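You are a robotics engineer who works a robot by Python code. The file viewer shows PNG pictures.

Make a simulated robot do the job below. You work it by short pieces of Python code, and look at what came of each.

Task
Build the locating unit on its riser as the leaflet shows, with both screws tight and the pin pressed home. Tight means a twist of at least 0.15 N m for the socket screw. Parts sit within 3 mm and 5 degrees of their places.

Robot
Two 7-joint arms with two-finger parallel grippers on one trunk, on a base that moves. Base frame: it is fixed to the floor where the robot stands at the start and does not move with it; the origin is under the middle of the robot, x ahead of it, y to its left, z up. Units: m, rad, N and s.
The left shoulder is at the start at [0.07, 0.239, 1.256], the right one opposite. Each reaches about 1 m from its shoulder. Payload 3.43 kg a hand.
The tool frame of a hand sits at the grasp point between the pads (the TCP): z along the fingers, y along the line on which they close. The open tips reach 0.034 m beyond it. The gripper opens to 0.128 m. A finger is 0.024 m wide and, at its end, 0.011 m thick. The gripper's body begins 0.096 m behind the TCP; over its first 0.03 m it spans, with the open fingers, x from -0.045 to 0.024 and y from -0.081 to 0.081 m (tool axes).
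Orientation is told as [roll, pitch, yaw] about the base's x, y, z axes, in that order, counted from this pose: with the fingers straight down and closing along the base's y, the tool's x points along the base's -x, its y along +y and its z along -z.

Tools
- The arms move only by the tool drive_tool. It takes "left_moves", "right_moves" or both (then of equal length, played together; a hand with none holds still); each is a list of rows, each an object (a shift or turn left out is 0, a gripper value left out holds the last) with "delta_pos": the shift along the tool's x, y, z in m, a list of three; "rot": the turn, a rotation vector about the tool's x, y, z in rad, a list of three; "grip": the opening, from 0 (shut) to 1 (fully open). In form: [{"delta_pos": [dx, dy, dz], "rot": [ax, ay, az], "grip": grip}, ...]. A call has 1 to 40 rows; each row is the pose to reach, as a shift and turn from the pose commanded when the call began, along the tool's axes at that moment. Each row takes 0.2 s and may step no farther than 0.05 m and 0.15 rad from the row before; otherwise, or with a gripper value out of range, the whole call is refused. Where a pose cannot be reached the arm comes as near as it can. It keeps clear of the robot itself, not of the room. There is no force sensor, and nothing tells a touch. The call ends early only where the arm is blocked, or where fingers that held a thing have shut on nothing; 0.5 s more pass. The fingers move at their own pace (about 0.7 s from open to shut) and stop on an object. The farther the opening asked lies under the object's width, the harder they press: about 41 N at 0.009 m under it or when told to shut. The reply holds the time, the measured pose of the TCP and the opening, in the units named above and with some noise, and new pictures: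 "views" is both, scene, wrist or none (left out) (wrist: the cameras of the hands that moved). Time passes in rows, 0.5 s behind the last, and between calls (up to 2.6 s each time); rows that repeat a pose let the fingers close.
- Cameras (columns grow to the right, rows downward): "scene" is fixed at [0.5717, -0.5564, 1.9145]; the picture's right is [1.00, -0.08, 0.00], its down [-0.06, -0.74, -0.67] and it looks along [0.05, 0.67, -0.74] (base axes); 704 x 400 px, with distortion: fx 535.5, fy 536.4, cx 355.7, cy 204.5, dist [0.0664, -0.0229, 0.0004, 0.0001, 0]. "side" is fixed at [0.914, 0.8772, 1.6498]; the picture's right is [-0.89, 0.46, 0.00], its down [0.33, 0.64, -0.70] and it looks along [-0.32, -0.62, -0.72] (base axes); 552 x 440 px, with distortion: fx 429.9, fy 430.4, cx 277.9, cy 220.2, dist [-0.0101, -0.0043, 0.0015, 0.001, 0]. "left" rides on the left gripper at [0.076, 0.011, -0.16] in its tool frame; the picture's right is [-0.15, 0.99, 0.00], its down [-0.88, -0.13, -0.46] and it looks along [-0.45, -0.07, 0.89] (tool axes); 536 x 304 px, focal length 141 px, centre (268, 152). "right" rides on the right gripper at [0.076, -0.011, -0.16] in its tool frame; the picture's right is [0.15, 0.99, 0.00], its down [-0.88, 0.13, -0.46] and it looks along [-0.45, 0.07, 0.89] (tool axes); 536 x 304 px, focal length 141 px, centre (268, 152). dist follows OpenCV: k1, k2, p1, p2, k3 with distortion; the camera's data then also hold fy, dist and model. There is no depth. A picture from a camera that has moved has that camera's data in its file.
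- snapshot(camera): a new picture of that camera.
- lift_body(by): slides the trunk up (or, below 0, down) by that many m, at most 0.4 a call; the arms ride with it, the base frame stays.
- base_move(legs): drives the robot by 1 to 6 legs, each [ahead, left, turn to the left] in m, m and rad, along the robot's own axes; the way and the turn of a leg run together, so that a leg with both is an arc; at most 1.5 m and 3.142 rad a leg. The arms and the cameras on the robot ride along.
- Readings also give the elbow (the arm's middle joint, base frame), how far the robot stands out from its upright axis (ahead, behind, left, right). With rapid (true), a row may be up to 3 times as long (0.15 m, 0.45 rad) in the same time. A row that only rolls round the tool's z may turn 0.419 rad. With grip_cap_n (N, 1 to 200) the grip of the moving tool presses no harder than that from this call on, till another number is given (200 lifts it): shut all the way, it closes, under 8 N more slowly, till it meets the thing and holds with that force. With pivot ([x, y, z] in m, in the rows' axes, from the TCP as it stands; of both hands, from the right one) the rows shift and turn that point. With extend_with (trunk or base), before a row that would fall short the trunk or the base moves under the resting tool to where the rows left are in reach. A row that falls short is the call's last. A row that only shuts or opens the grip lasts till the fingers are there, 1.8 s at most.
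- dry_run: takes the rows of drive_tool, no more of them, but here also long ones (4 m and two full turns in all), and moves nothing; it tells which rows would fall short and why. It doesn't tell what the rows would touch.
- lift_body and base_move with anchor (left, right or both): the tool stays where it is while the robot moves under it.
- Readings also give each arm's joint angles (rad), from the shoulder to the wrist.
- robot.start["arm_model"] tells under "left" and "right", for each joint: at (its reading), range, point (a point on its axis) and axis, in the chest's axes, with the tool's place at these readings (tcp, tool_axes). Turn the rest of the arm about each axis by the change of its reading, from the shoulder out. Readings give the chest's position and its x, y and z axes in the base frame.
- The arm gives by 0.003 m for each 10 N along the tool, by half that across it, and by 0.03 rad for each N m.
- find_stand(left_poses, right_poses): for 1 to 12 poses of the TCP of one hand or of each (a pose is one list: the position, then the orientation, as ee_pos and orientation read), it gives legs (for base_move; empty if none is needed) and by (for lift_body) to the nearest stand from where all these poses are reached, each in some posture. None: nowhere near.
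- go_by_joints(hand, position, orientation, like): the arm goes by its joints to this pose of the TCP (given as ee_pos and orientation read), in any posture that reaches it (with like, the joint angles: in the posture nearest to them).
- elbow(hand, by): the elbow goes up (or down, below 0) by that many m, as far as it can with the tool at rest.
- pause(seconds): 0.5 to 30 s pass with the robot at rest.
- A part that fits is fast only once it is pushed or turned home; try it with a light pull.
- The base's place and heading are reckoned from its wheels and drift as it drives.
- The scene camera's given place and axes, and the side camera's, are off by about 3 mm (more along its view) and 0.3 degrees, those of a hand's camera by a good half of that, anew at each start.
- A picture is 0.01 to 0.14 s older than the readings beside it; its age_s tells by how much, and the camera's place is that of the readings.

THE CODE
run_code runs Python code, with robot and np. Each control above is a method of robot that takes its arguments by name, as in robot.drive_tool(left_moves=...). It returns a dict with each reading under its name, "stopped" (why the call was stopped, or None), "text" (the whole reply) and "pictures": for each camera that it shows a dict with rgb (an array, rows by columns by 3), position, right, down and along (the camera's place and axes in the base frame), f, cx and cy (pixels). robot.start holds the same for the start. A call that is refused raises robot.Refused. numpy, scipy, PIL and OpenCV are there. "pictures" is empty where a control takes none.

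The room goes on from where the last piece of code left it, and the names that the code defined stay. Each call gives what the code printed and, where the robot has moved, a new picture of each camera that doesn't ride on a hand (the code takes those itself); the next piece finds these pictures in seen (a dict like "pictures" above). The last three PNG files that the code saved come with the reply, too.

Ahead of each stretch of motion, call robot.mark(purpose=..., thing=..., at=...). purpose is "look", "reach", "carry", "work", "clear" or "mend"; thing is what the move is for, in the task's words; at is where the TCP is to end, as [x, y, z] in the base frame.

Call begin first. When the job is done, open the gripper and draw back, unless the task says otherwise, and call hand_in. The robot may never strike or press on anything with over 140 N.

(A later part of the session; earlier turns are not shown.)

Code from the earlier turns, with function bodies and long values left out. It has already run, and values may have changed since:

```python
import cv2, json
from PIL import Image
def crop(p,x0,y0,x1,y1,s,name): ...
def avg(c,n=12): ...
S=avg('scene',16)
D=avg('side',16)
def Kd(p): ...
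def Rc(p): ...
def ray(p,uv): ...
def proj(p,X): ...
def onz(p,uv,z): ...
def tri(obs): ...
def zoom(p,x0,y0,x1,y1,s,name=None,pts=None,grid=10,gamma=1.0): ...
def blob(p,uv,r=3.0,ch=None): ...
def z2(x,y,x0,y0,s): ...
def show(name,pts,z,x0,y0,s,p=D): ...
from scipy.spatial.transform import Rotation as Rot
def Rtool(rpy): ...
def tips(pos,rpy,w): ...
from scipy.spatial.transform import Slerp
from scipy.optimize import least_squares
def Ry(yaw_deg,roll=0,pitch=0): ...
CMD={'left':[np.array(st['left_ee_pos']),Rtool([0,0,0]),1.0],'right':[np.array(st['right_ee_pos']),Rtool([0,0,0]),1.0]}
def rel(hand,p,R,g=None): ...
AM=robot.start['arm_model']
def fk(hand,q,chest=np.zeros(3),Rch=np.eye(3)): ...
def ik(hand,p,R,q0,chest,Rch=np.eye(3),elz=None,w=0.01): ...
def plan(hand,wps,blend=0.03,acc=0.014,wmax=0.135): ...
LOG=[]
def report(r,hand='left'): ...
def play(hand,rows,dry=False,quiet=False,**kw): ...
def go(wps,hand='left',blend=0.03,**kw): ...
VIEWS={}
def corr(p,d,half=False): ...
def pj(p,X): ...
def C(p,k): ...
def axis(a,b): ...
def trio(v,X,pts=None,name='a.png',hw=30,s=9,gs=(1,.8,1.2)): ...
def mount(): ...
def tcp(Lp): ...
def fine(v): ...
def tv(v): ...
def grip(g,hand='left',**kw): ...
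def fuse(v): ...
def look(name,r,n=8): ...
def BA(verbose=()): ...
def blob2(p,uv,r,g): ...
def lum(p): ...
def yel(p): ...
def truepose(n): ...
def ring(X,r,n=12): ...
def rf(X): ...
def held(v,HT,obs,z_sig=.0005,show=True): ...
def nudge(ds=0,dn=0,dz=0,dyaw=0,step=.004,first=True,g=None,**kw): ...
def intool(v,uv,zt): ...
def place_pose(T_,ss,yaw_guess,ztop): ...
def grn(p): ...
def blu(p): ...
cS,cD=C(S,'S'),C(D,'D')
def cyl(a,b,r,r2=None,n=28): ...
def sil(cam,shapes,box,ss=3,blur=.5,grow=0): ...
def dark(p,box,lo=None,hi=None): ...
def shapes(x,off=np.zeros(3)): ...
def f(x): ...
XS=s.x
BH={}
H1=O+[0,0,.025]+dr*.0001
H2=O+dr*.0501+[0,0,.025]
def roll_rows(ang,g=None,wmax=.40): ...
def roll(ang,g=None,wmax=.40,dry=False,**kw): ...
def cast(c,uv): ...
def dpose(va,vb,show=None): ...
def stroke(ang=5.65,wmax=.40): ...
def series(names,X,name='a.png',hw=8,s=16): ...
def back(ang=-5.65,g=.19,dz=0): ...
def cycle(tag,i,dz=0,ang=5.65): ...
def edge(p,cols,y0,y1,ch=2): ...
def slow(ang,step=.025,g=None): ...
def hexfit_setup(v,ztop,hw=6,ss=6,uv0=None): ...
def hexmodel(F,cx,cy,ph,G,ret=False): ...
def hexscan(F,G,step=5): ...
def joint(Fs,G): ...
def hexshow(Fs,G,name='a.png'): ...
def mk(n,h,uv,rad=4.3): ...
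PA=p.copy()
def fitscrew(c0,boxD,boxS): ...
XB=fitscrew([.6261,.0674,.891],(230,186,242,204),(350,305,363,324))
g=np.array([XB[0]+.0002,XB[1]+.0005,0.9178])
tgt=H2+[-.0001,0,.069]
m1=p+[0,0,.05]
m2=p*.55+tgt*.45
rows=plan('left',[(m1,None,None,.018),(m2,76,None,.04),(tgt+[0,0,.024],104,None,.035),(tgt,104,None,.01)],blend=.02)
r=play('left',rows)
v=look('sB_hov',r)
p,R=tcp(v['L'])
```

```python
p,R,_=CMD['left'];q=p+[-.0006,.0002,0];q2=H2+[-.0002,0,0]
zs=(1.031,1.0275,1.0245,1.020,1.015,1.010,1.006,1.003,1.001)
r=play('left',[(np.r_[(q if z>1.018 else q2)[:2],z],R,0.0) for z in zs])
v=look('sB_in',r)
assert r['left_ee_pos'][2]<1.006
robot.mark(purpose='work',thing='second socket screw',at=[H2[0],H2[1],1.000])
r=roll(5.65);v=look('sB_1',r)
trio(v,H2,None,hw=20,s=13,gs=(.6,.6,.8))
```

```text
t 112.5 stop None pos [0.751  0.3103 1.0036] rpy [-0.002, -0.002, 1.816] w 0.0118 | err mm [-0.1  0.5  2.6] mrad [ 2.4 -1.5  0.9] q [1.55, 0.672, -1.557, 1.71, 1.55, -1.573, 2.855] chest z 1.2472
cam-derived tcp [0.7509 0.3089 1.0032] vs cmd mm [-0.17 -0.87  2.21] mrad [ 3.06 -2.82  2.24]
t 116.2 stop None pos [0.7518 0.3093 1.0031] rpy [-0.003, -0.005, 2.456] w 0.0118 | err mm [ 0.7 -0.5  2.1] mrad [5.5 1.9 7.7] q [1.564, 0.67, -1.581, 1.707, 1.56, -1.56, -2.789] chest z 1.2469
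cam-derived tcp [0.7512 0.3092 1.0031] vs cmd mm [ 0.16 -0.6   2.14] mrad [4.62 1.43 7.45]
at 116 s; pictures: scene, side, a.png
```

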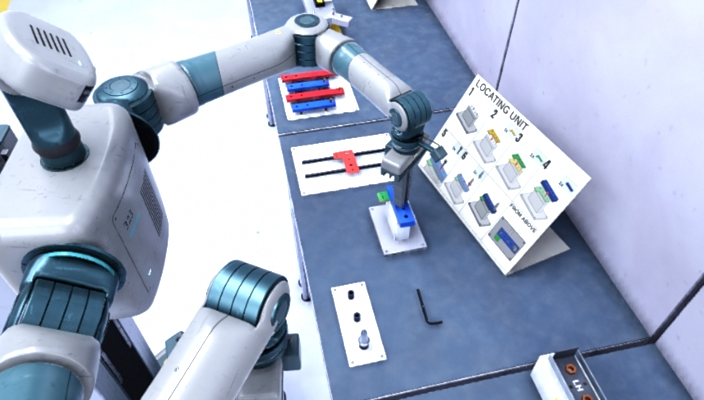

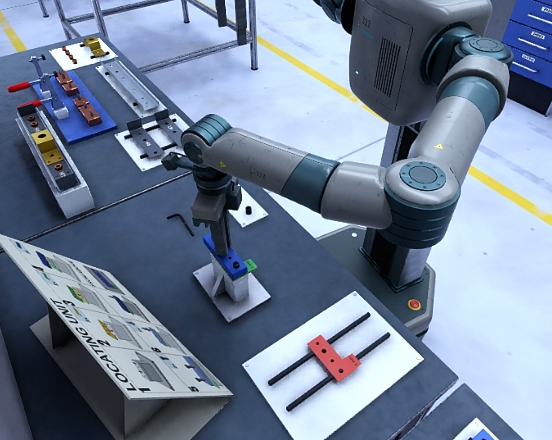

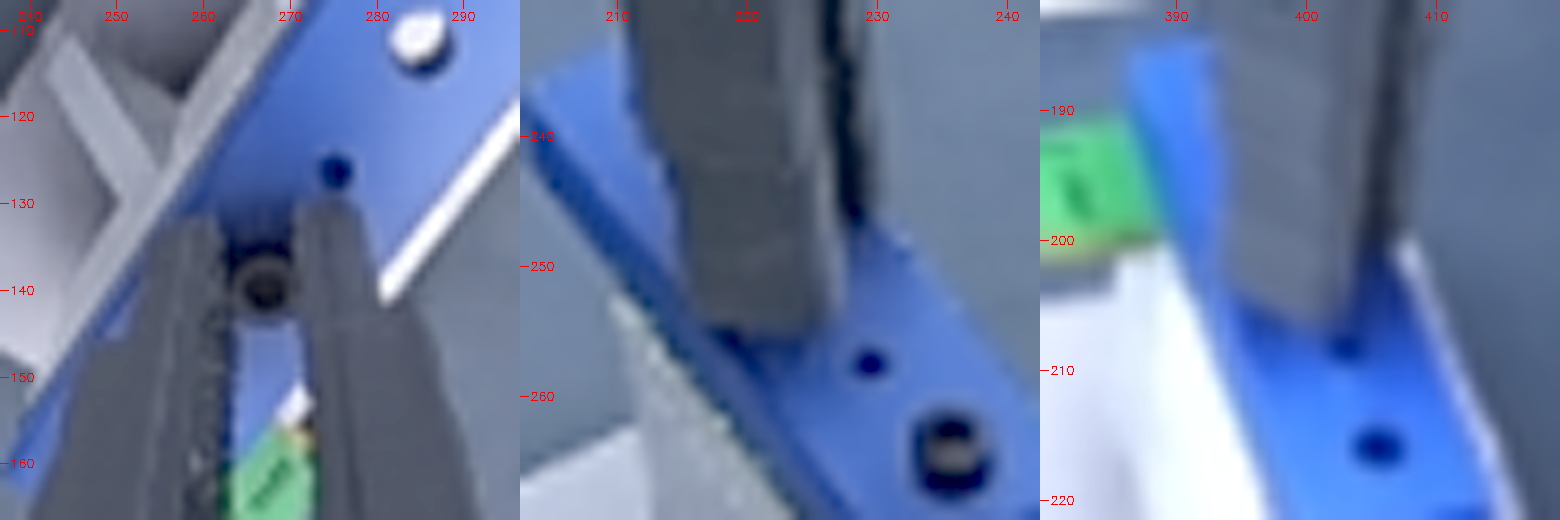

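```python
r=back();v=look('sB_o1',r,12);a=dpose(VIEWS['sB_in'],v)
r=stroke();v=look('sB_2',r);b=dpose(VIEWS['sB_1'],v);print('stroke 2 vs 1',round((b[2]-a[2])*1e3,2))
v=cycle('sB',3)
def tops(ns):
    for n in ns:
        a=edge(VIEWS[n]['D'],(222,224),241,249);b=edge(VIEWS[n]['S'],(400,402),194,202);print(n,a.round(0),b.round(0))
tops(['sB_o1','sB_o2'])
series(['sB_o1','sB_o2'],H2,s=20)
```

```text
t 120.2 stop None pos [0.7506 0.3102 1.0015] rpy [0.006, -0.003, 1.815] w 0.025 | err mm [-0.5  0.4  0.5] mrad [ 1.5  6.5 -0.1] q [1.548, 0.672, -1.555, 1.707, 1.555, -1.576, 2.85] chest z 1.2446
cam-derived tcp [0.7505 0.3086 1.0006] vs cmd mm [-0.58 -1.18 -0.36] mrad [ 1.41  4.18 -4.35]
dpose mm [-0.08 -0.4  -2.71] mrad [-1.46  6.99 -3.84] n 207 sig px 0.058 sd z,yaw [0.03 0.09]
t 124.3 stop None pos [0.7511 0.3102 1.0005] rpy [-0.003, 0.001, 2.443] w 0.0114 | err mm [ 0.   0.4 -0.5] mrad [ 1.7 -2.7 -5.3] q [1.559, 0.674, -1.581, 1.716, 1.552, -1.552, -2.796] chest z 1.2494
cam-derived tcp [0.752  0.3087 0.9997] vs cmd mm [ 0.89 -1.07 -1.34] mrad [ 2.44 -3.42 -5.88]
dpose mm [ 0.28 -0.28 -2.71] mrad [ -3.08  -4.44 -12.83] n 180 sig px 0.06 sd z,yaw [0.02 0.06]
stroke 2 vs 1 0.0
t 128.3 stop None pos [0.751  0.3099 1.0013] rpy [0.006, -0.002, 1.819] w 0.0245 | err mm [-0.1  0.1  0.3] mrad [0.5 6.3 3.9] q [1.531, 0.67, -1.538, 1.705, 1.541, -1.583, 2.854] chest z 1.2487
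cam-derived tcp [0.7523 0.3077 1.0016] vs cmd mm [ 1.26 -2.09  0.63] mrad [-0.16  4.71  3.22]
dpose mm [ 0.26 -0.47 -0.03] mrad [-1.03  0.45  5.69] n 205 sig px 0.025 sd z,yaw [0.01 0.04]
t 132.4 stop None pos [0.7517 0.3097 0.9993] rpy [-0.001, 0.005, 2.444] w 0.0119 | err mm [ 0.6 -0.1 -1.7] mrad [-2.4 -4.5 -4.3] q [1.56, 0.674, -1.581, 1.716, 1.553, -1.55, -2.798] chest z 1.249
cam-derived tcp [0.7513 0.3075 1.0008] vs cmd mm [ 0.17 -2.26 -0.2 ] mrad [ 0.53 -2.59 -6.09]
dpose mm [ 0.23 -0.13 -0.05] mrad [-2.52 -0.7   1.23] n 195 sig px 0.03 sd z,yaw [0.01 0.02]
advance relative to stroke 2 (mm, + = less advance): -0.02
sB_o1 [170. 164. 155. 130.  40.  15.   8.  19.] [207. 195. 181. 148.  85.  37.  32.  32.]
sB_o2 [166. 159. 151. 138.  56.  16.   6.  15.] [207. 197. 188. 166.  99.  39.  25.  27.]
at 132 s; pictures: scene, side, a.png
```

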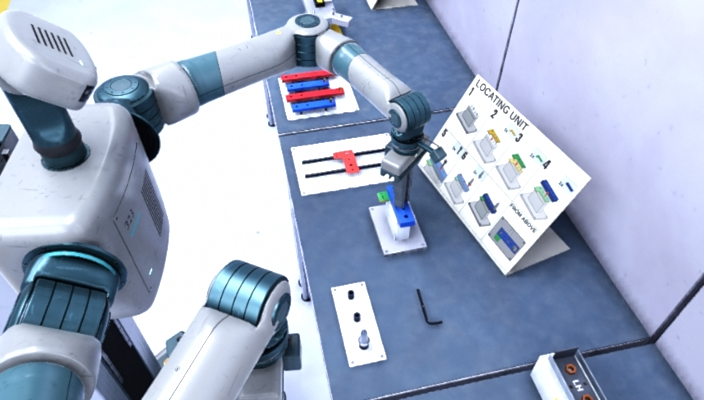

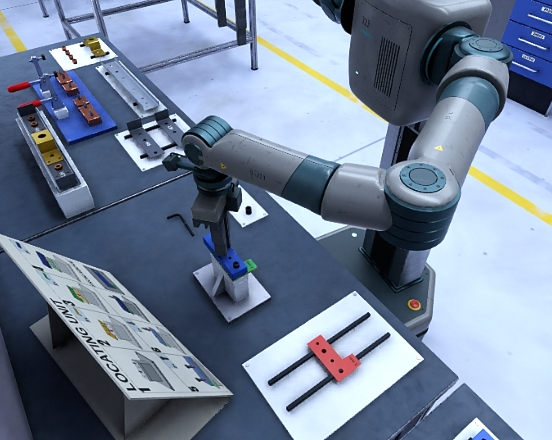

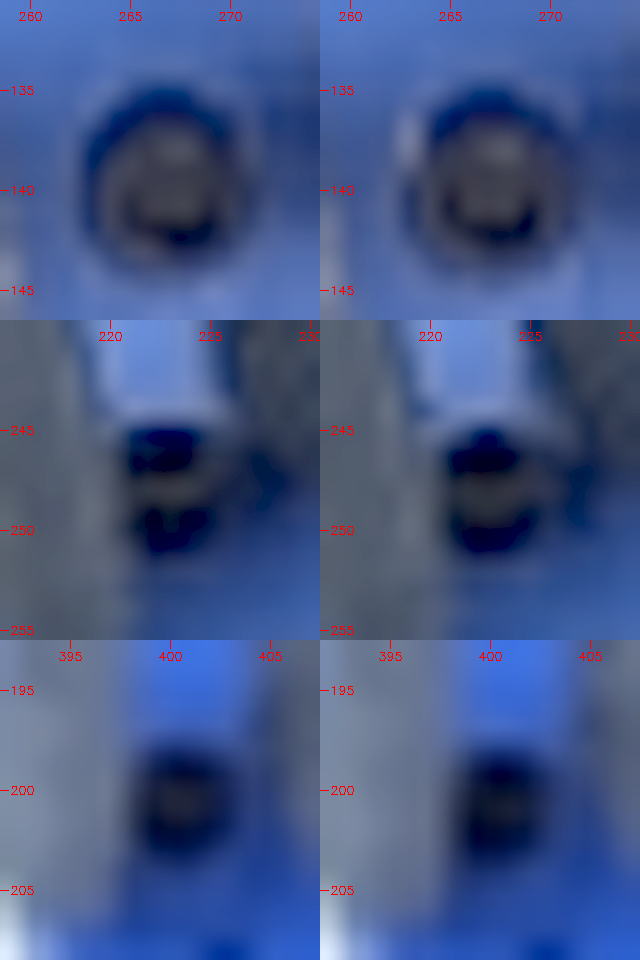

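```python
v=cycle('sB',4)
tops(['sB_o1','sB_o2','sB_o3'])
series(['sB_o1','sB_o2','sB_o3'],H2,s=20)
# key geometry from the fixed cameras and the earlier hand view
va=VIEWS['sA_up'];cL=C(va['L'],'L')
def keyshapes(x):
    c=np.array([x[0],x[1],x[2]]);a=np.array([np.cos(x[3]),np.sin(x[3]),0]);b=np.array([a[1],-a[0],0]);return keysh(c,a,b,*x[4:8])
def keysh(c,a,b,Ll,Ls,rb,rad):
    pts=[c+a*Ll]+[c+rb*(a+b)-rb*(b*np.cos(t)+a*np.sin(t)) for t in np.linspace(0,np.pi/2,5)]+[c+b*Ls]
    return [cyl(pts[i],pts[i+1]+(pts[i+1]-pts[i])*(.1 if 0<i<5 else 0),rad,n=12) for i in range(len(pts)-1)]
def cyl(a,b,r,r2=None,n=28):
    a=np.array(a);b=np.array(b);d=(b-a)/np.linalg.norm(b-a);u=np.cross(d,[1,0,0.01] if abs(d[2])>.7 else [0,0,1]);u/=np.linalg.norm(u);w=np.cross(d,u)
    t=np.arange(n)*2*np.pi/n;c=np.outer(np.cos(t),u)+np.outer(np.sin(t),w)
    return np.vstack([a+r*c,b+(r if r2 is None else r2)*c])
def dk(p,box):
    x0,y0,x1,y1=box;g=p['f32'][y0:y1,x0:x1,2];bg=cv2.medianBlur(g.astype(np.uint8),9).astype(float);e=1-g/bg;return np.clip(e/np.percentile(e,98),0,1)
data=[(cD,dk(D,(163,209,198,240)),(163,209,198,240)),(cS,dk(S,(412,284,446,329)),(412,284,446,329)),(cL,dk(va['L'],(168,152,224,183)),(168,152,224,183))]
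def f(x): return np.r_[np.concatenate([(sil(c,keyshapes(x+np.r_[x[8:10],np.zeros(8)]*(i==2)),b)-d).ravel() for i,(c,d,b) in enumerate(data)]),x[8:10]*300]
s=least_squares(f,[.782,.045,.8525,np.radians(94),.092,.033,.01,.003,0,0],x_scale=[.001,.001,.001,.01,.001,.001,.001,.001,.001,.001]);XK=s.x;print((XK*1e3).round(2),np.degrees(XK[3]))
zoom(va['L'],160,145,230,190,16,'b.png',gamma=.6)
```

```text
t 136.4 stop None pos [0.7512 0.3101 1.0008] rpy [0.001, 0.003, 1.822] w 0.0241 | err mm [ 0.1  0.3 -0.2] mrad [-3.2  0.2  6.9] q [1.534, 0.674, -1.545, 1.71, 1.545, -1.574, 2.857] chest z 1.2493
cam-derived tcp [0.7497 0.308  1.0006] vs cmd mm [-1.37 -1.8  -0.38] mrad [-2.5   1.67  7.27]
dpose mm [ 0.02 -0.32 -0.11] mrad [-4.28 -3.19  6.55] n 205 sig px 0.039 sd z,yaw [0.02 0.06]
t 140.6 stop None pos [0.752  0.3109 1.    ] rpy [-0.003, 0.001, 2.446] w 0.0113 | err mm [ 0.9  1.1 -1. ] mrad [ 1.7 -2.7 -2.3] q [1.566, 0.674, -1.59, 1.716, 1.557, -1.546, -2.793] chest z 1.2482
cam-derived tcp [0.7505 0.3088 0.9999] vs cmd mm [-0.55 -1.01 -1.12] mrad [ 1.79 -2.32 -1.13]
dpose mm [ 0.09  0.01 -0.18] mrad [-0.1  -0.6   4.26] n 195 sig px 0.046 sd z,yaw [0.01 0.04]
advance relative to stroke 2 (mm, + = less advance): -0.06
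sB_o1 [170. 164. 155. 130.  40.  15.   8.  19.] [207. 195. 181. 148.  85.  37.  32.  32.]
sB_o2 [166. 159. 151. 138.  56.  16.   6.  15.] [207. 197. 188. 166.  99.  39.  25.  27.]
sB_o3 [161. 150. 137. 123.  81.  25.   8.  10.] [211. 203. 194. 176. 125.  71.  39.  32.]
[7.83040e+02 4.45000e+01 8.52000e+02 1.65835e+03 9.19200e+01 3.28600e+01
 1.00800e+01 2.86000e+00 1.60000e-01 9.50000e-01] 95.01649871187846
at 141 s; pictures: scene, side, a.png, b.png
```

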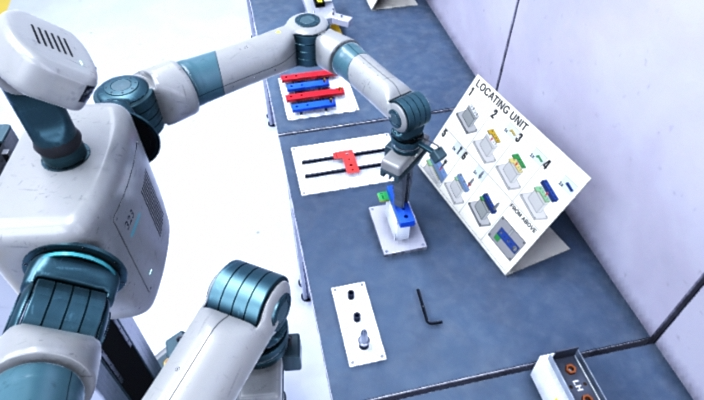

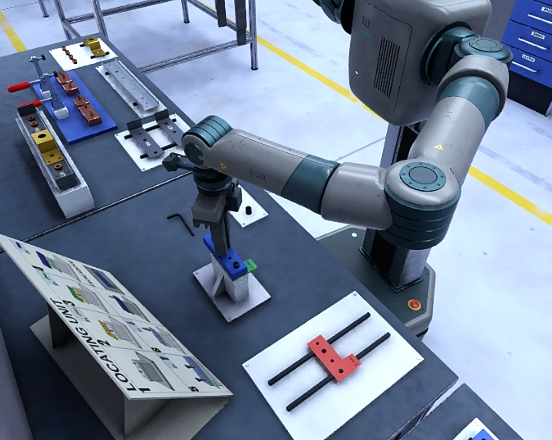

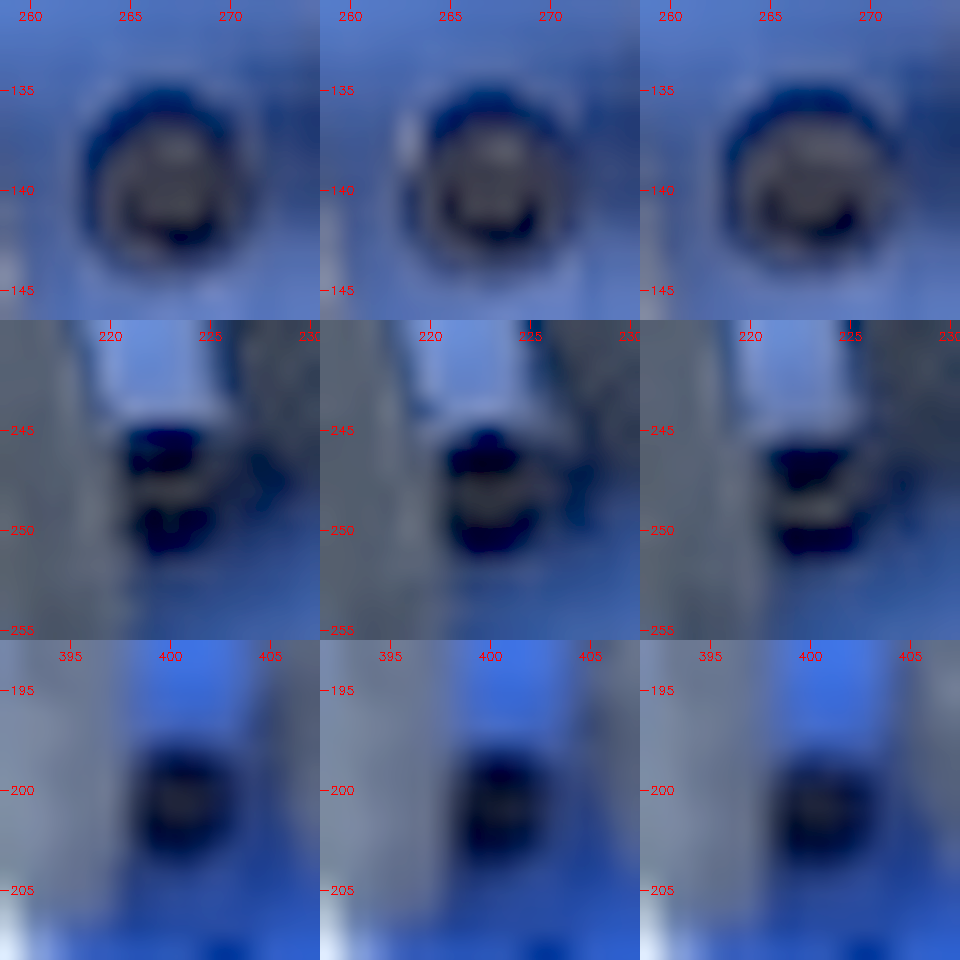

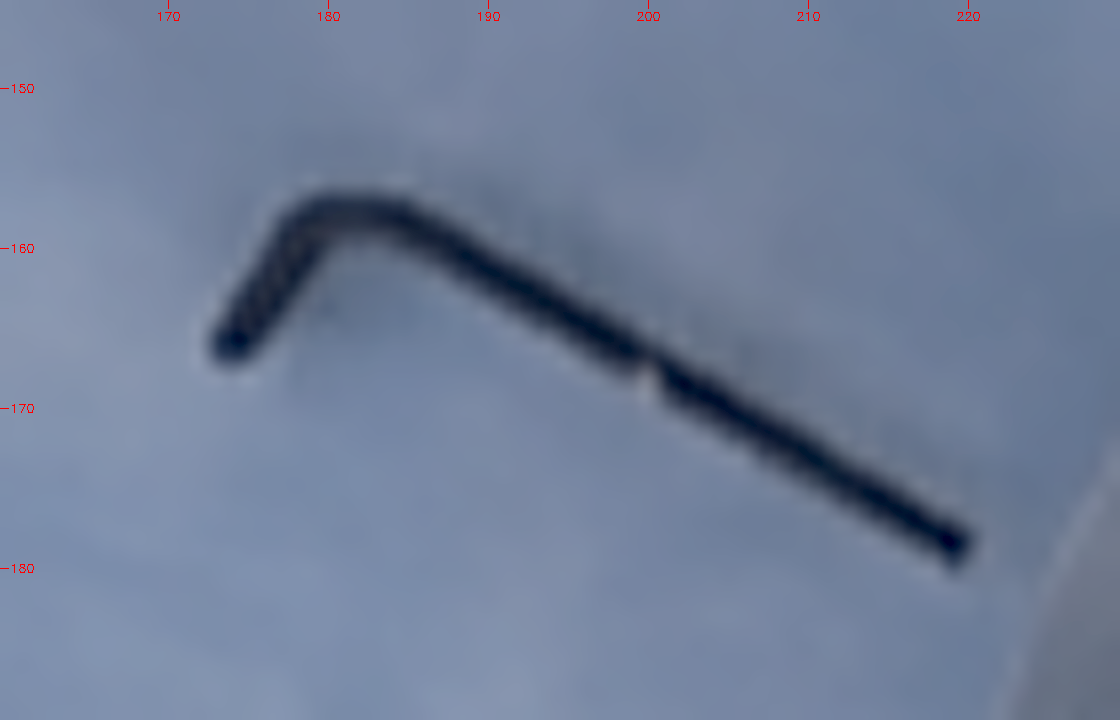

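```python
r=back(dz=.0007);v=look('sB_o4',r,12)
r=stroke(2.3);v=look('sB_5',r,12)
pB=CMD['left'][0].copy()
robot.mark(purpose='clear',thing='second socket screw',at=[0.745,0.36,1.13])
r=grip(.21);v=look('sB_o5',r,12)
tops(['sB_o3','sB_o4','sB_o5'])
trio(v,H2,None,hw=22,s=12,gs=(.5,.5,.7))
print(r['text'])
rs=[x[2] for x in LOG[-25:]]
pr=np.mean([x['right_ee_pos'] for x in rs],0);orr=np.mean([x['right_orientation'] for x in rs],0);print(pr,np.std([x['right_ee_pos'] for x in rs],0),orr)
CMD['right']=[pr,Rtool([0,0,0]),1.0]
KC=XK[:3].copy();Ka=np.array([np.cos(XK[3]),np.sin(XK[3]),0]);Kb=np.array([Ka[1],-Ka[0],0])
KG=KC+Ka*.067;KG[2]=.8495+.034;print(KG)
ch=np.array(r['chest position']);q=np.array(r['right_joint angles'])
def Rh(head):
    h=np.radians(head);z=np.array([np.cos(h),np.sin(h),0]);x=np.array([0,0,-1.]);return np.c_[x,np.cross(z,x),z]
for n,p,R in [('up',KG+[0,0,.05],Ry(-85)),('key',KG,Ry(-85))]+[('ho',np.array([.76,.12,1.05])-Rh(0)[:,2]*.0315*t,Slerp([0,1],Rot.from_matrix([Ry(-85),Rh(0)]))(t).as_matrix()) for t in (.25,.5,.75,1)]:
    q,e,pts=ik('right',p,R,q,ch,elz=1.27);print(n,q.round(2),round(e,4),pts[3].round(2),pts[5].round(2))
go([(KG+[0,0,.10],-85,.3,.04),(KG,-85,.2,.015)],hand='right',dry=True)
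```

```text
t 144.7 stop None pos [0.7519 0.3097 0.9999] rpy [0.0, -0.003, 1.816] w 0.0246 | err mm [ 0.8 -0.1 -0.4] mrad [2.9 0.7 0.9] q [1.534, 0.672, -1.55, 1.71, 1.539, -1.574, 2.855] chest z 1.251
cam-derived tcp [0.7515 0.3083 1.    ] vs cmd mm [ 0.42 -1.53 -0.33] mrad [4.49 3.59 0.77]
t 147.1 stop None pos [0.7524 0.3101 0.9995] rpy [0.002, 0.0, -0.481] w 0.012 | err mm [ 1.3  0.3 -0.8] mrad [ 1.8 -0.9  3.9] q [1.564, 0.674, -1.578, 1.716, 1.559, -1.557, 0.559] chest z 1.2462
cam-derived tcp [0.7509 0.31   0.9999] vs cmd mm [-0.15  0.16 -0.39] mrad [-0.93 -2.72  1.53]
t 148.0 stop None pos [0.7521 0.3094 0.9998] rpy [0.001, 0.0, -0.487] w 0.0267 | err mm [ 1.  -0.4 -0.5] mrad [ 0.9 -0.5 -2.1] q [1.564, 0.674, -1.578, 1.714, 1.559, -1.557, 0.555] chest z 1.2462
cam-derived tcp [0.7507 0.3094 1.0002] vs cmd mm [-0.43 -0.45 -0.07] mrad [-0.26 -1.97 -1.97]
sB_o3 [161. 150. 137. 123.  81.  25.   8.  10.] [211. 203. 194. 176. 125.  71.  39.  32.]
sB_o4 [169. 153. 138. 125. 103.  44.  14.  16.] [211. 202. 197. 188. 158.  90.  42.  38.]
sB_o5 [49. 48. 45. 48. 49. 45. 41. 41.] [130. 123. 119. 117. 121. 116. 118. 117.]
clock: 148.0
left_ee_pos: [0.7521, 0.3094, 0.9998]
left_orientation: [0.001, 0.0, -0.487]
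left_grip_width: 0.0267
left_joint angles: [1.564, 0.674, -1.578, 1.714, 1.559, -1.557, 0.555]
left_elbow: [0.5466, 0.5855, 1.2427]
right_ee_pos: [0.486, -0.2404, 1.196]
right_orientation: [0.001, 0.001, -0.001]
right_grip_width: 0.1279
right_joint angles: [2.569, 1.194, -2.077, 2.363, -1.028, 1.646, -2.042]
right_elbow: [0.307, -0.5238, 1.3918]
left joints allow a turn about the tool's z of: [3.491, -2.443]
trunk travel left (down, up): [-0.726, 0.214]
robot x, y, heading: [0.1244, 0.0997, 0.003]
stands out: [0.681, 0.299, 0.552, 0.705]
chest position: [0.1269, 0.1021, 1.2462]
chest axes: [[1.0, -0.0007, -0.0036], [0.0007, 1.0, 0.0006], [0.0036, -0.0006, 1.0]]
[ 0.48642  -0.239784  1.19582 ] [0.00058172 0.00047302 0.00068527] [ 0.00092  0.001   -0.00092]
[0.77717892 0.11124367 0.8835    ]
up [ 1.66  0.14 -1.95  1.35 -1.4   1.24 -0.49] 0.0 [ 0.62 -0.17  1.27] [0.78 0.11 1.17]
key [ 1.66  0.09 -2.11  1.32 -1.33  1.09 -0.52] 0.0 [ 0.62 -0.15  1.27] [0.78 0.11 1.12]
ho [ 1.64  0.12 -1.61  1.64 -1.87  1.75 -0.46] 0.0 [ 0.62 -0.16  1.28] [0.67 0.17 1.27]
ho [ 1.64  0.07 -1.75  1.86 -2.22  1.89 -0.53] 0.0 [ 0.62 -0.14  1.27] [0.59 0.19 1.21]
ho [ 1.66  0.01 -2.    2.02 -2.6   1.99 -0.63] 0.0 [ 0.62 -0.12  1.27] [0.52 0.17 1.13]
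ho [ 1.82 -0.19 -2.47  2.11 -2.81  2.   -0.49] 0.0001 [ 0.6  -0.04  1.33] [0.49 0.12 1.05]
22 rows every row is in reach
at 148 s; pictures: scene, side, a.png
```

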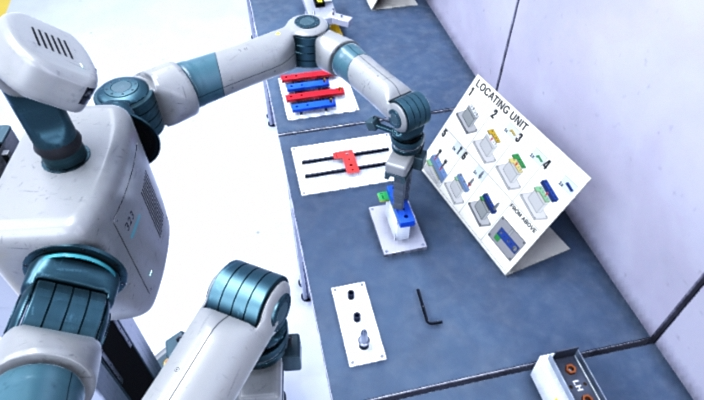

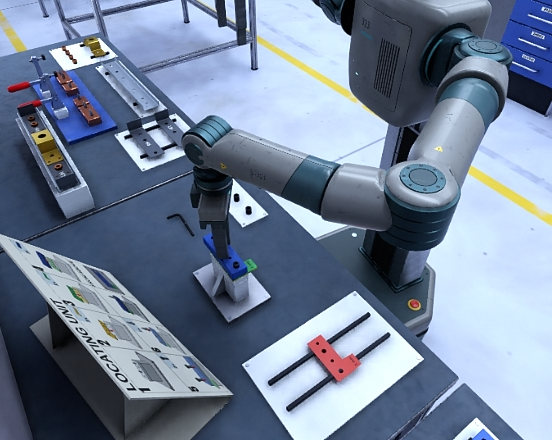

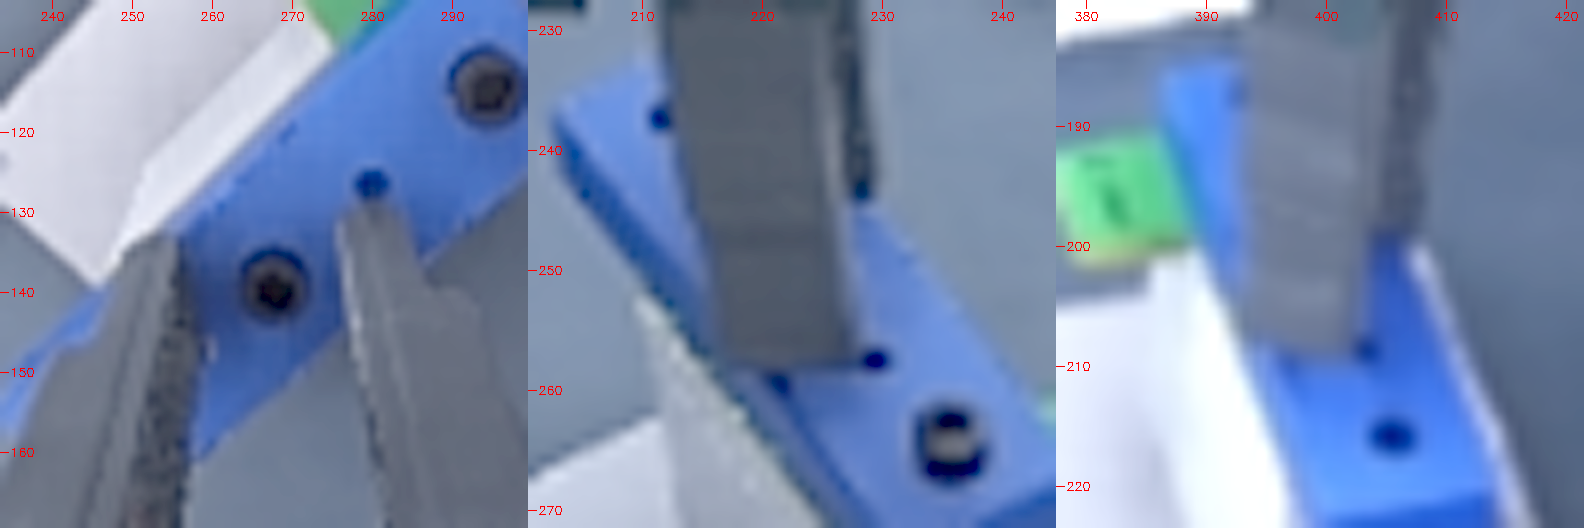

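```python
HOP=np.array([.77,.13,1.08])
for head in (45,55,65):
    q=np.array([1.66,0.09,-2.11,1.32,-1.33,1.09,-0.52]);print(head)
    p1=KG+[0,0,.06];p2=HOP-Rh(head)[:,2]*.0315
    for t in (.25,.5,.75,1):
        R=Slerp([0,1],Rot.from_matrix([Ry(-85),Rh(head)]))(t).as_matrix();p=p1+(p2-p1)*t
        q,e,pts=ik('right',p,R,q,ch,elz=1.2);print(' ',q.round(2),round(e,4),pts[3].round(2),pts[5].round(2),'cam',(p+R@[.1,0,-.16]).round(2))
    print(ik('left',HOP+[0,0,.062],Ry(head-90),np.array(r['left_joint angles']),ch)[0].round(2))
```

```text
45
  [ 1.48  0.24 -1.61  1.76 -2.13  1.57 -0.56] 0.0 [ 0.62 -0.21  1.21] [0.66 0.12 1.19] cam [0.66 0.21 1.09]
  [ 1.47  0.32 -1.72  2.06 -2.64  1.56 -0.76] 0.0 [ 0.61 -0.24  1.2 ] [0.58 0.09 1.16] cam [0.58 0.15 1.05]
  [ 2.11 -0.12 -2.56  2.2  -2.85  1.35 -0.1 ] 0.0223 [ 0.57 -0.07  1.44] [0.53 0.07 1.14] cam [0.58 0.07 1.  ]
  [ 2.22 -0.31 -2.56  2.29 -2.85  1.56 -0.29] 0.0835 [0.53 0.01 1.47] [0.48 0.09 1.15] cam [ 0.63 -0.01  0.98]
[ 1.74  0.27 -1.48  1.41  1.72 -1.72  0.38]
55
  [ 1.48  0.27 -1.61  1.79 -2.15  1.52 -0.58] 0.0 [ 0.61 -0.22  1.21] [0.66 0.11 1.19] cam [0.65 0.2  1.09]
  [ 1.47  0.38 -1.73  2.09 -2.69  1.44 -0.78] 0.0 [ 0.6  -0.27  1.2 ] [0.58 0.06 1.15] cam [0.58 0.13 1.05]
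  [ 0.29 -0.17 -0.23  2.19 -2.85  1.24 -2.99] 0.0038 [ 0.34 -0.06  0.85] [ 0.57 -0.02  1.1 ] cam [0.59 0.05 1.  ]
  [ 0.83  0.68 -1.08  2.06 -2.85  0.32 -2.4 ] 0.0002 [ 0.46 -0.38  1.02] [ 0.62 -0.09  1.08] cam [ 0.66 -0.03  0.98]
[ 1.74  0.27 -1.49  1.41  1.72 -1.72  0.55]
65
  [ 1.47  0.3  -1.62  1.81 -2.17  1.47 -0.59] 0.0 [ 0.61 -0.23  1.21] [0.66 0.1  1.19] cam [0.65 0.19 1.1 ]
  [ 1.47  0.44 -1.75  2.11 -2.73  1.3  -0.81] 0.0 [ 0.59 -0.29  1.2 ] [0.59 0.04 1.15] cam [0.58 0.11 1.05]
  [ 0.67  0.49 -0.87  2.15 -2.85  0.89 -2.11] 0.0004 [ 0.45 -0.32  0.95] [ 0.59 -0.04  1.1 ] cam [0.6  0.02 0.99]
  [ 1.06  0.75 -1.35  1.94 -2.85  0.02 -2.25] 0.0001 [ 0.49 -0.41  1.09] [ 0.66 -0.11  1.08] cam [ 0.69 -0.04  0.98]
[ 1.75  0.27 -1.5   1.41  1.73 -1.71  0.73]
at 148 s; pictures: none, as the robot has not moved
```

```python
def Rh2(head,down):
    h=np.radians(head);d=np.radians(down);z=np.array([np.cos(h)*np.cos(d),np.sin(h)*np.cos(d),-np.sin(d)]);y=np.array([-np.sin(h),np.cos(h),0]);return np.c_[np.cross(y,z),y,z]
def leftfor(pR,RR):
    a=RR[:,0];b=RR[:,1];corner=pR+RR[:,2]*.0315-a*.067
    return corner+a*.005,np.c_[b,np.cross(a,b),a]
rg=np.array(AM['right']['range']);qL0=np.array(r['left_joint angles'])
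for HOP in ([.77,.13,1.03],[.80,.10,1.05]):
  for down in (25,35,45):
    for head in (20,35,50):
        q=np.array([1.66,0.09,-2.11,1.32,-1.33,1.09,-0.52]);RR=Rh2(head,down);p1=KG+[0,0,.06];p2=np.array(HOP)-RR[:,2]*.0315;mm=9
        for t in (.2,.4,.6,.8,1):
            R=Slerp([0,1],Rot.from_matrix([Ry(-85),RR]))(t).as_matrix();p=p1+(p2-p1)*t
            q,e,pts=ik('right',p,R,q,ch,elz=1.22);mm=min(mm,np.minimum(q-rg[:,0],rg[:,1]-q).min())
        pl,Rl=leftfor(p2,RR);ql,el,ptl=ik('left',pl,Rl,qL0,ch,elz=1.26)
        print(HOP,down,head,'R',q.round(2),'m',round(mm,2),'| L',ql.round(2),round(el,3),'wristL',ptl[5].round(2))
```

```text
[0.77, 0.13, 1.03] 25 20 R [ 1.87  0.22 -2.22  2.21 -2.85  1.31 -0.99] m 0.01 | L [ 1.58  0.16 -1.42  0.92  1.9  -1.88 -0.38] 0.0 wristL [0.89 0.17 1.3 ]
[0.77, 0.13, 1.03] 25 35 R [ 1.14  0.57 -1.37  2.2  -2.85  1.12 -2.03] m 0.01 | L [ 1.59  0.26 -1.44  1.06  1.96 -1.76 -0.1 ] 0.0 wristL [0.87 0.2  1.3 ]
[0.77, 0.13, 1.03] 25 50 R [ 1.51  0.67 -1.81  2.11 -2.85  0.61 -1.85] m 0.01 | L [ 1.59  0.35 -1.45  1.21  1.97 -1.62  0.19] 0.0 wristL [0.85 0.23 1.3 ]
[0.77, 0.13, 1.03] 35 20 R [ 1.52  0.41 -1.7   2.17 -2.66  1.39 -1.57] m 0.2 | L [ 1.59  0.05 -1.49  0.58  2.02 -2.   -0.57] 0.0 wristL [0.93 0.19 1.27]
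[0.77, 0.13, 1.03] 35 35 R [ 1.51  0.54 -1.7   2.16 -2.62  1.06 -1.82] m 0.24 | L [ 1.58  0.22 -1.51  0.85  2.13 -1.81 -0.24] 0.0 wristL [0.91 0.23 1.27]
[0.77, 0.13, 1.03] 35 50 R [ 1.51  0.63 -1.68  2.08 -2.41  0.74 -2.19] m 0.41 | L [ 1.59  0.36 -1.52  1.08  2.17 -1.6   0.05] 0.0 wristL [0.88 0.26 1.27]
[0.77, 0.13, 1.03] 45 20 R [ 1.51  0.39 -1.58  2.09 -2.41  1.41 -1.73] m 0.42 | L [ 1.68 -0.06 -2.34  0.36  2.85 -2.   -0.82] 0.014 wristL [0.95 0.21 1.24]
[0.77, 0.13, 1.03] 45 35 R [ 1.5   0.5  -1.57  2.08 -2.32  1.16 -2.02] m 0.44 | L [ 1.57  0.13 -1.62  0.56  2.32 -1.92 -0.41] 0.0 wristL [0.94 0.25 1.24]
[0.77, 0.13, 1.03] 45 50 R [ 1.5   0.57 -1.56  2.01 -2.12  0.93 -2.41] m 0.51 | L [ 1.58  0.34 -1.63  0.94  2.4  -1.62 -0.1 ] 0.0 wristL [0.91 0.29 1.24]
[0.8, 0.1, 1.05] 25 20 R [ 1.62  0.47 -1.87  2.18 -2.85  1.28 -1.43] m 0.01 | L [ 1.6  -0.03 -1.27  0.55  1.71 -2.   -0.54] 0.0 wristL [0.92 0.14 1.32]
[0.8, 0.1, 1.05] 25 35 R [ 1.48  0.64 -1.71  2.15 -2.85  0.93 -1.76] m 0.01 | L [ 1.58  0.1  -1.31  0.79  1.83 -1.87 -0.18] 0.0 wristL [0.9  0.17 1.32]
[0.8, 0.1, 1.05] 25 50 R [ 1.52  0.73 -1.74  2.05 -2.66  0.52 -2.04] m 0.2 | L [ 1.58  0.22 -1.35  0.99  1.9  -1.72  0.14] 0.0 wristL [0.88 0.2  1.32]
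[0.8, 0.1, 1.05] 35 20 R [ 1.51  0.49 -1.63  2.13 -2.61  1.32 -1.7 ] m 0.25 | L [ 1.7  -0.18 -2.43  0.19  2.85 -2.   -0.84] 0.015 wristL [0.94 0.16 1.3 ]
[0.8, 0.1, 1.05] 35 35 R [ 1.5   0.61 -1.62  2.1  -2.51  1.   -1.97] m 0.35 | L [ 1.58  0.   -1.3   0.45  1.9  -1.97 -0.38] 0.0 wristL [0.94 0.2  1.29]
[0.8, 0.1, 1.05] 35 50 R [ 1.5   0.69 -1.61  2.01 -2.23  0.7  -2.4 ] m 0.48 | L [ 1.58  0.22 -1.42  0.84  2.1  -1.71  0.01] 0.0 wristL [0.91 0.23 1.29]
[0.8, 0.1, 1.05] 45 20 R [ 1.5   0.46 -1.51  2.04 -2.36  1.37 -1.86] m 0.42 | L [ 1.68 -0.11 -2.31  0.29  2.85 -2.   -0.79] 0.037 wristL [0.95 0.19 1.27]
[0.8, 0.1, 1.05] 45 35 R [ 1.5   0.56 -1.5   2.02 -2.24  1.13 -2.17] m 0.48 | L [ 1.64 -0.08 -2.18  0.19  2.81 -2.   -0.59] 0.014 wristL [0.95 0.23 1.26]
[0.8, 0.1, 1.05] 45 50 R [ 1.49  0.62 -1.49  1.93 -2.    0.93 -2.58] m 0.42 | L [ 1.57  0.18 -1.52  0.66  2.32 -1.75 -0.14] 0.0 wristL [0.94 0.26 1.26]
at 148 s; pictures: none, as the robot has not moved
```

```python
def play2(rl,rr,dry=False,**kw):
    n=max(len(rl),len(rr));rl=rl+[rl[-1]]*(n-len(rl));rr=rr+[rr[-1]]*(n-len(rr));mv={}
    for hand,rows in(('left',rl),('right',rr)):
        gp=CMD[hand][2];m=[]
        for p,R,g in rows: m.append(rel(hand,p,R,None if abs(g-gp)<1e-9 else g));gp=g
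        mv[hand+'_moves']=m
    if dry:
        r=robot.dry_run(**mv);print(n,'rows',r['text']);return r
    r=robot.drive_tool(**mv,**kw)
    CMD['left']=[np.array(rl[-1][0]),rl[-1][1],rl[-1][2]];CMD['right']=[np.array(rr[-1][0]),rr[-1][1],rr[-1][2]];LOG.append(('both',None,r))
    report(r,'left');report(r,'right')
    if r['stopped'] or 'short' in r['text']: print(r['text'])
    return r
rl=plan('left',[(pB+[0,0,.04],None,None,.02),([.75,.335,1.11],-32,.24,.03)],.02)
rr=plan('right',[(KG+[-.02,-.025,.11],-80,.25,.045),(KG+[0,0,.022],-85,.2,.02)],.04)
r=play2(rl,rr,dry=True);assert 'every row' in r['text']
robot.mark(purpose='reach',thing='hex key',at=KG.tolist())
r=play2(rl,rr)
v=look('k_up',r);v['Rc']=avg('right',8)
def tipsR(r): return tips(r['right_ee_pos'],r['right_orientation'],r['right_grip_width'])
cR=corr(v['Rc'],np.zeros(6),True);KP=np.array([KC+Ka*.092,KC+Kb*.033,KC+Ka*.067,KC+Ka*.02])
pts=np.vstack([KP,tips(CMD['right'][0],r['right_orientation'],r['right_grip_width'])])
a=np.hstack([zoom(v['Rc'],228,100,308,180,7,pts=proj(cR,pts),gamma=.7),zoom(v['D'],160,195,210,245,11.2,pts=proj(cD,pts),gamma=.6),zoom(v['S'],395,270,451,326,10,pts=proj(cS,pts))]);Image.fromarray(a).save('a.png')
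trio(v,(H1+H2)/2,None,hw=20,s=13,gs=(.5,.5,.7),name='b.png')
```

```text
18 rows every row is in reach
t 152.8 stop None pos [0.751  0.3351 1.1096] rpy [0.0, -0.001, -0.561] w 0.0299 | err mm [ 1.   0.1 -0.4] mrad [-0.5 -0.8 -2.5] q [1.712, 0.707, -1.503, 1.691, 1.691, -1.712, 0.436] chest z 1.245
t 152.8 stop None pos [0.7774 0.1128 0.9056] rpy [0.001, 0.0, -1.485] w 0.0262 | err mm [0.2 1.6 0.1] mrad [ 0.1 -1.  -1.5] q [1.766, 0.072, -2.208, 1.363, -1.206, 1.019, -0.532] chest z 1.245
cam-derived tcp [0.7504 0.3356 1.1105] vs cmd mm [0.4  0.57 0.48] mrad [-2.29 -2.86 -2.42]
at 153 s; pictures: scene, side, a.png, b.png
```

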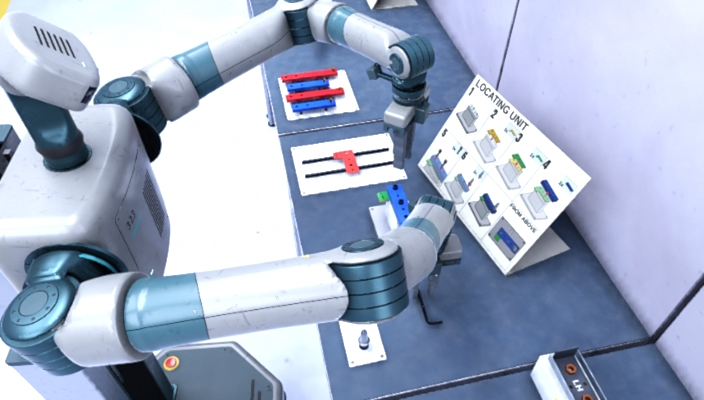

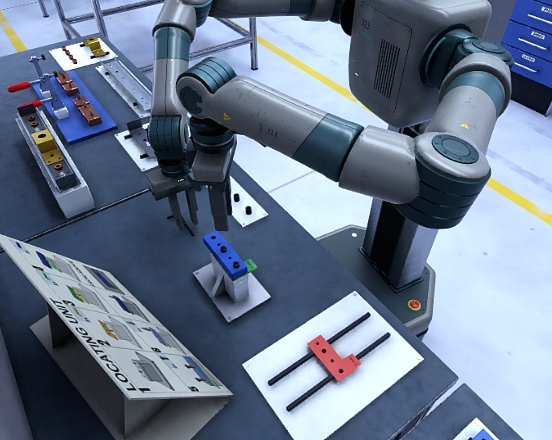

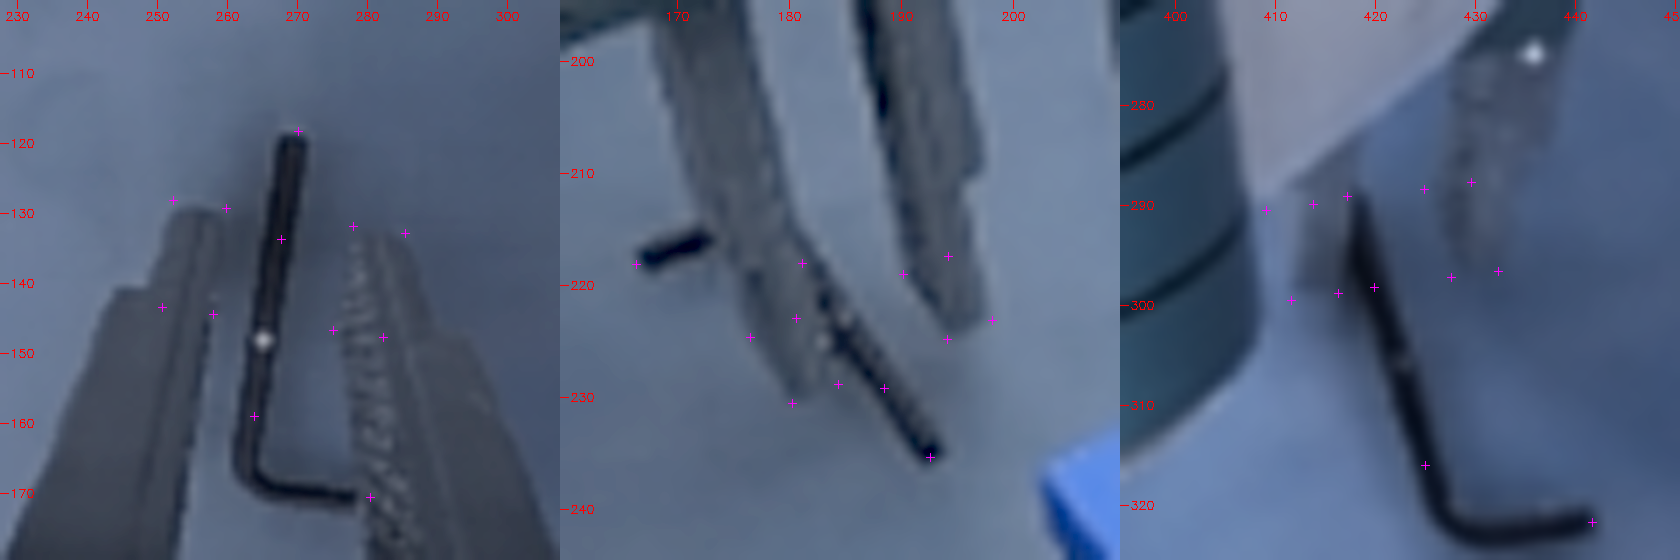

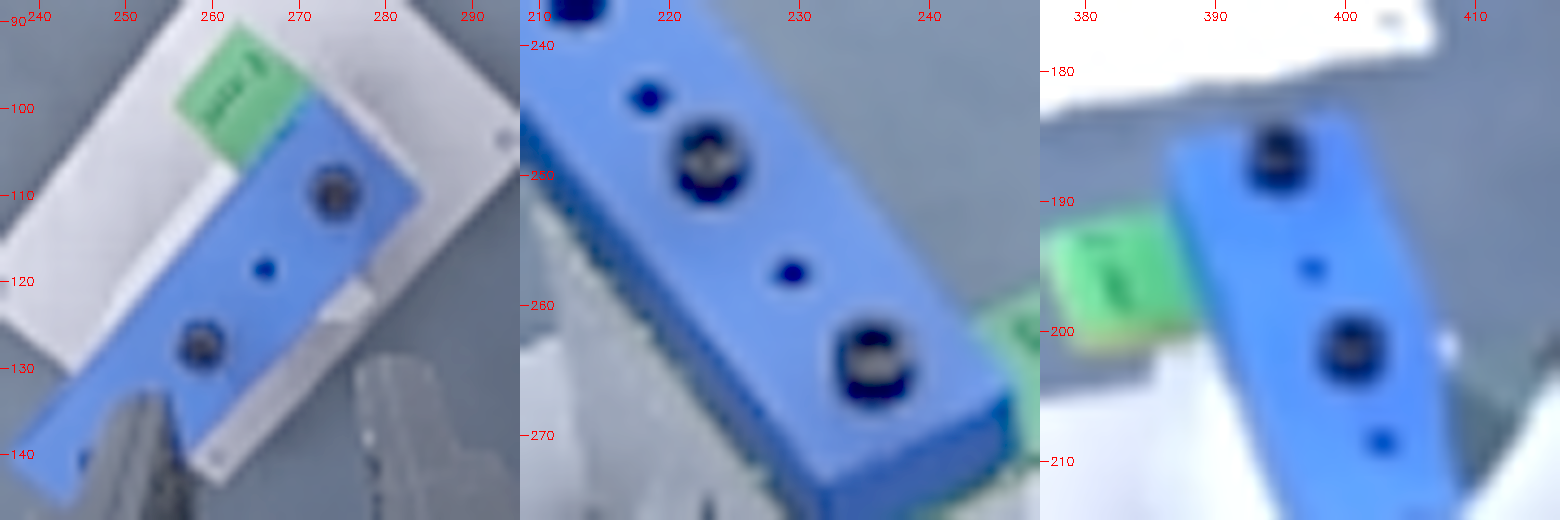

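```python
KG2=KG+[-.001,0,-.0003]
r=go([(KG2,None,.17,.008)],hand='right')
v=look('k_at',r);v['Rc']=avg('right',8)
def showR(v,X,pts=None,name='a.png',hw=26):
    out=[zoom(v['Rc'],228,100,308,180,7,gamma=.7)]
    for k,c,gm in(('D',cD,.6),('S',cS,.8)):
        u,w=pj(c,X).astype(int);out.append(zoom(v[k],u-hw,w-hw,u+hw,w+hw,280/hw,pts=None if pts is None else proj(c,pts),gamma=gm))
    Image.fromarray(np.hstack(out)).save(name)
showR(v,KC+Ka*.05)
r=grip(0.0,'right',grip_cap_n=25)
v=look('k_grip',r);v['Rc']=avg('right',8);showR(v,KC+Ka*.05,name='b.png')
```

```text
t 153.9 stop None pos [0.7762 0.1121 0.8839] rpy [-0.001, 0.0, -1.485] w 0.023 | err mm [0.  0.9 0.7] mrad [-0.1  1.  -1.5] q [1.733, 0.063, -2.22, 1.349, -1.227, 1.0, -0.525] chest z 1.245
cam-derived tcp [0.7505 0.3356 1.1104] vs cmd mm [0.48 0.63 0.39] mrad [-2.48 -2.78 -2.47]
t 155.0 stop None pos [0.7765 0.1119 0.884 ] rpy [-0.004, -0.002, -1.486] w 0.0056 | err mm [0.3 0.7 0.8] mrad [-2.3  3.8 -2.5] q [1.731, 0.061, -2.218, 1.344, -1.223, 1.005, -0.531] chest z 1.245
cam-derived tcp [0.7504 0.3356 1.1104] vs cmd mm [0.38 0.64 0.39] mrad [-2.44 -2.81 -2.47]
at 155 s; pictures: scene, side, a.png, b.png
```

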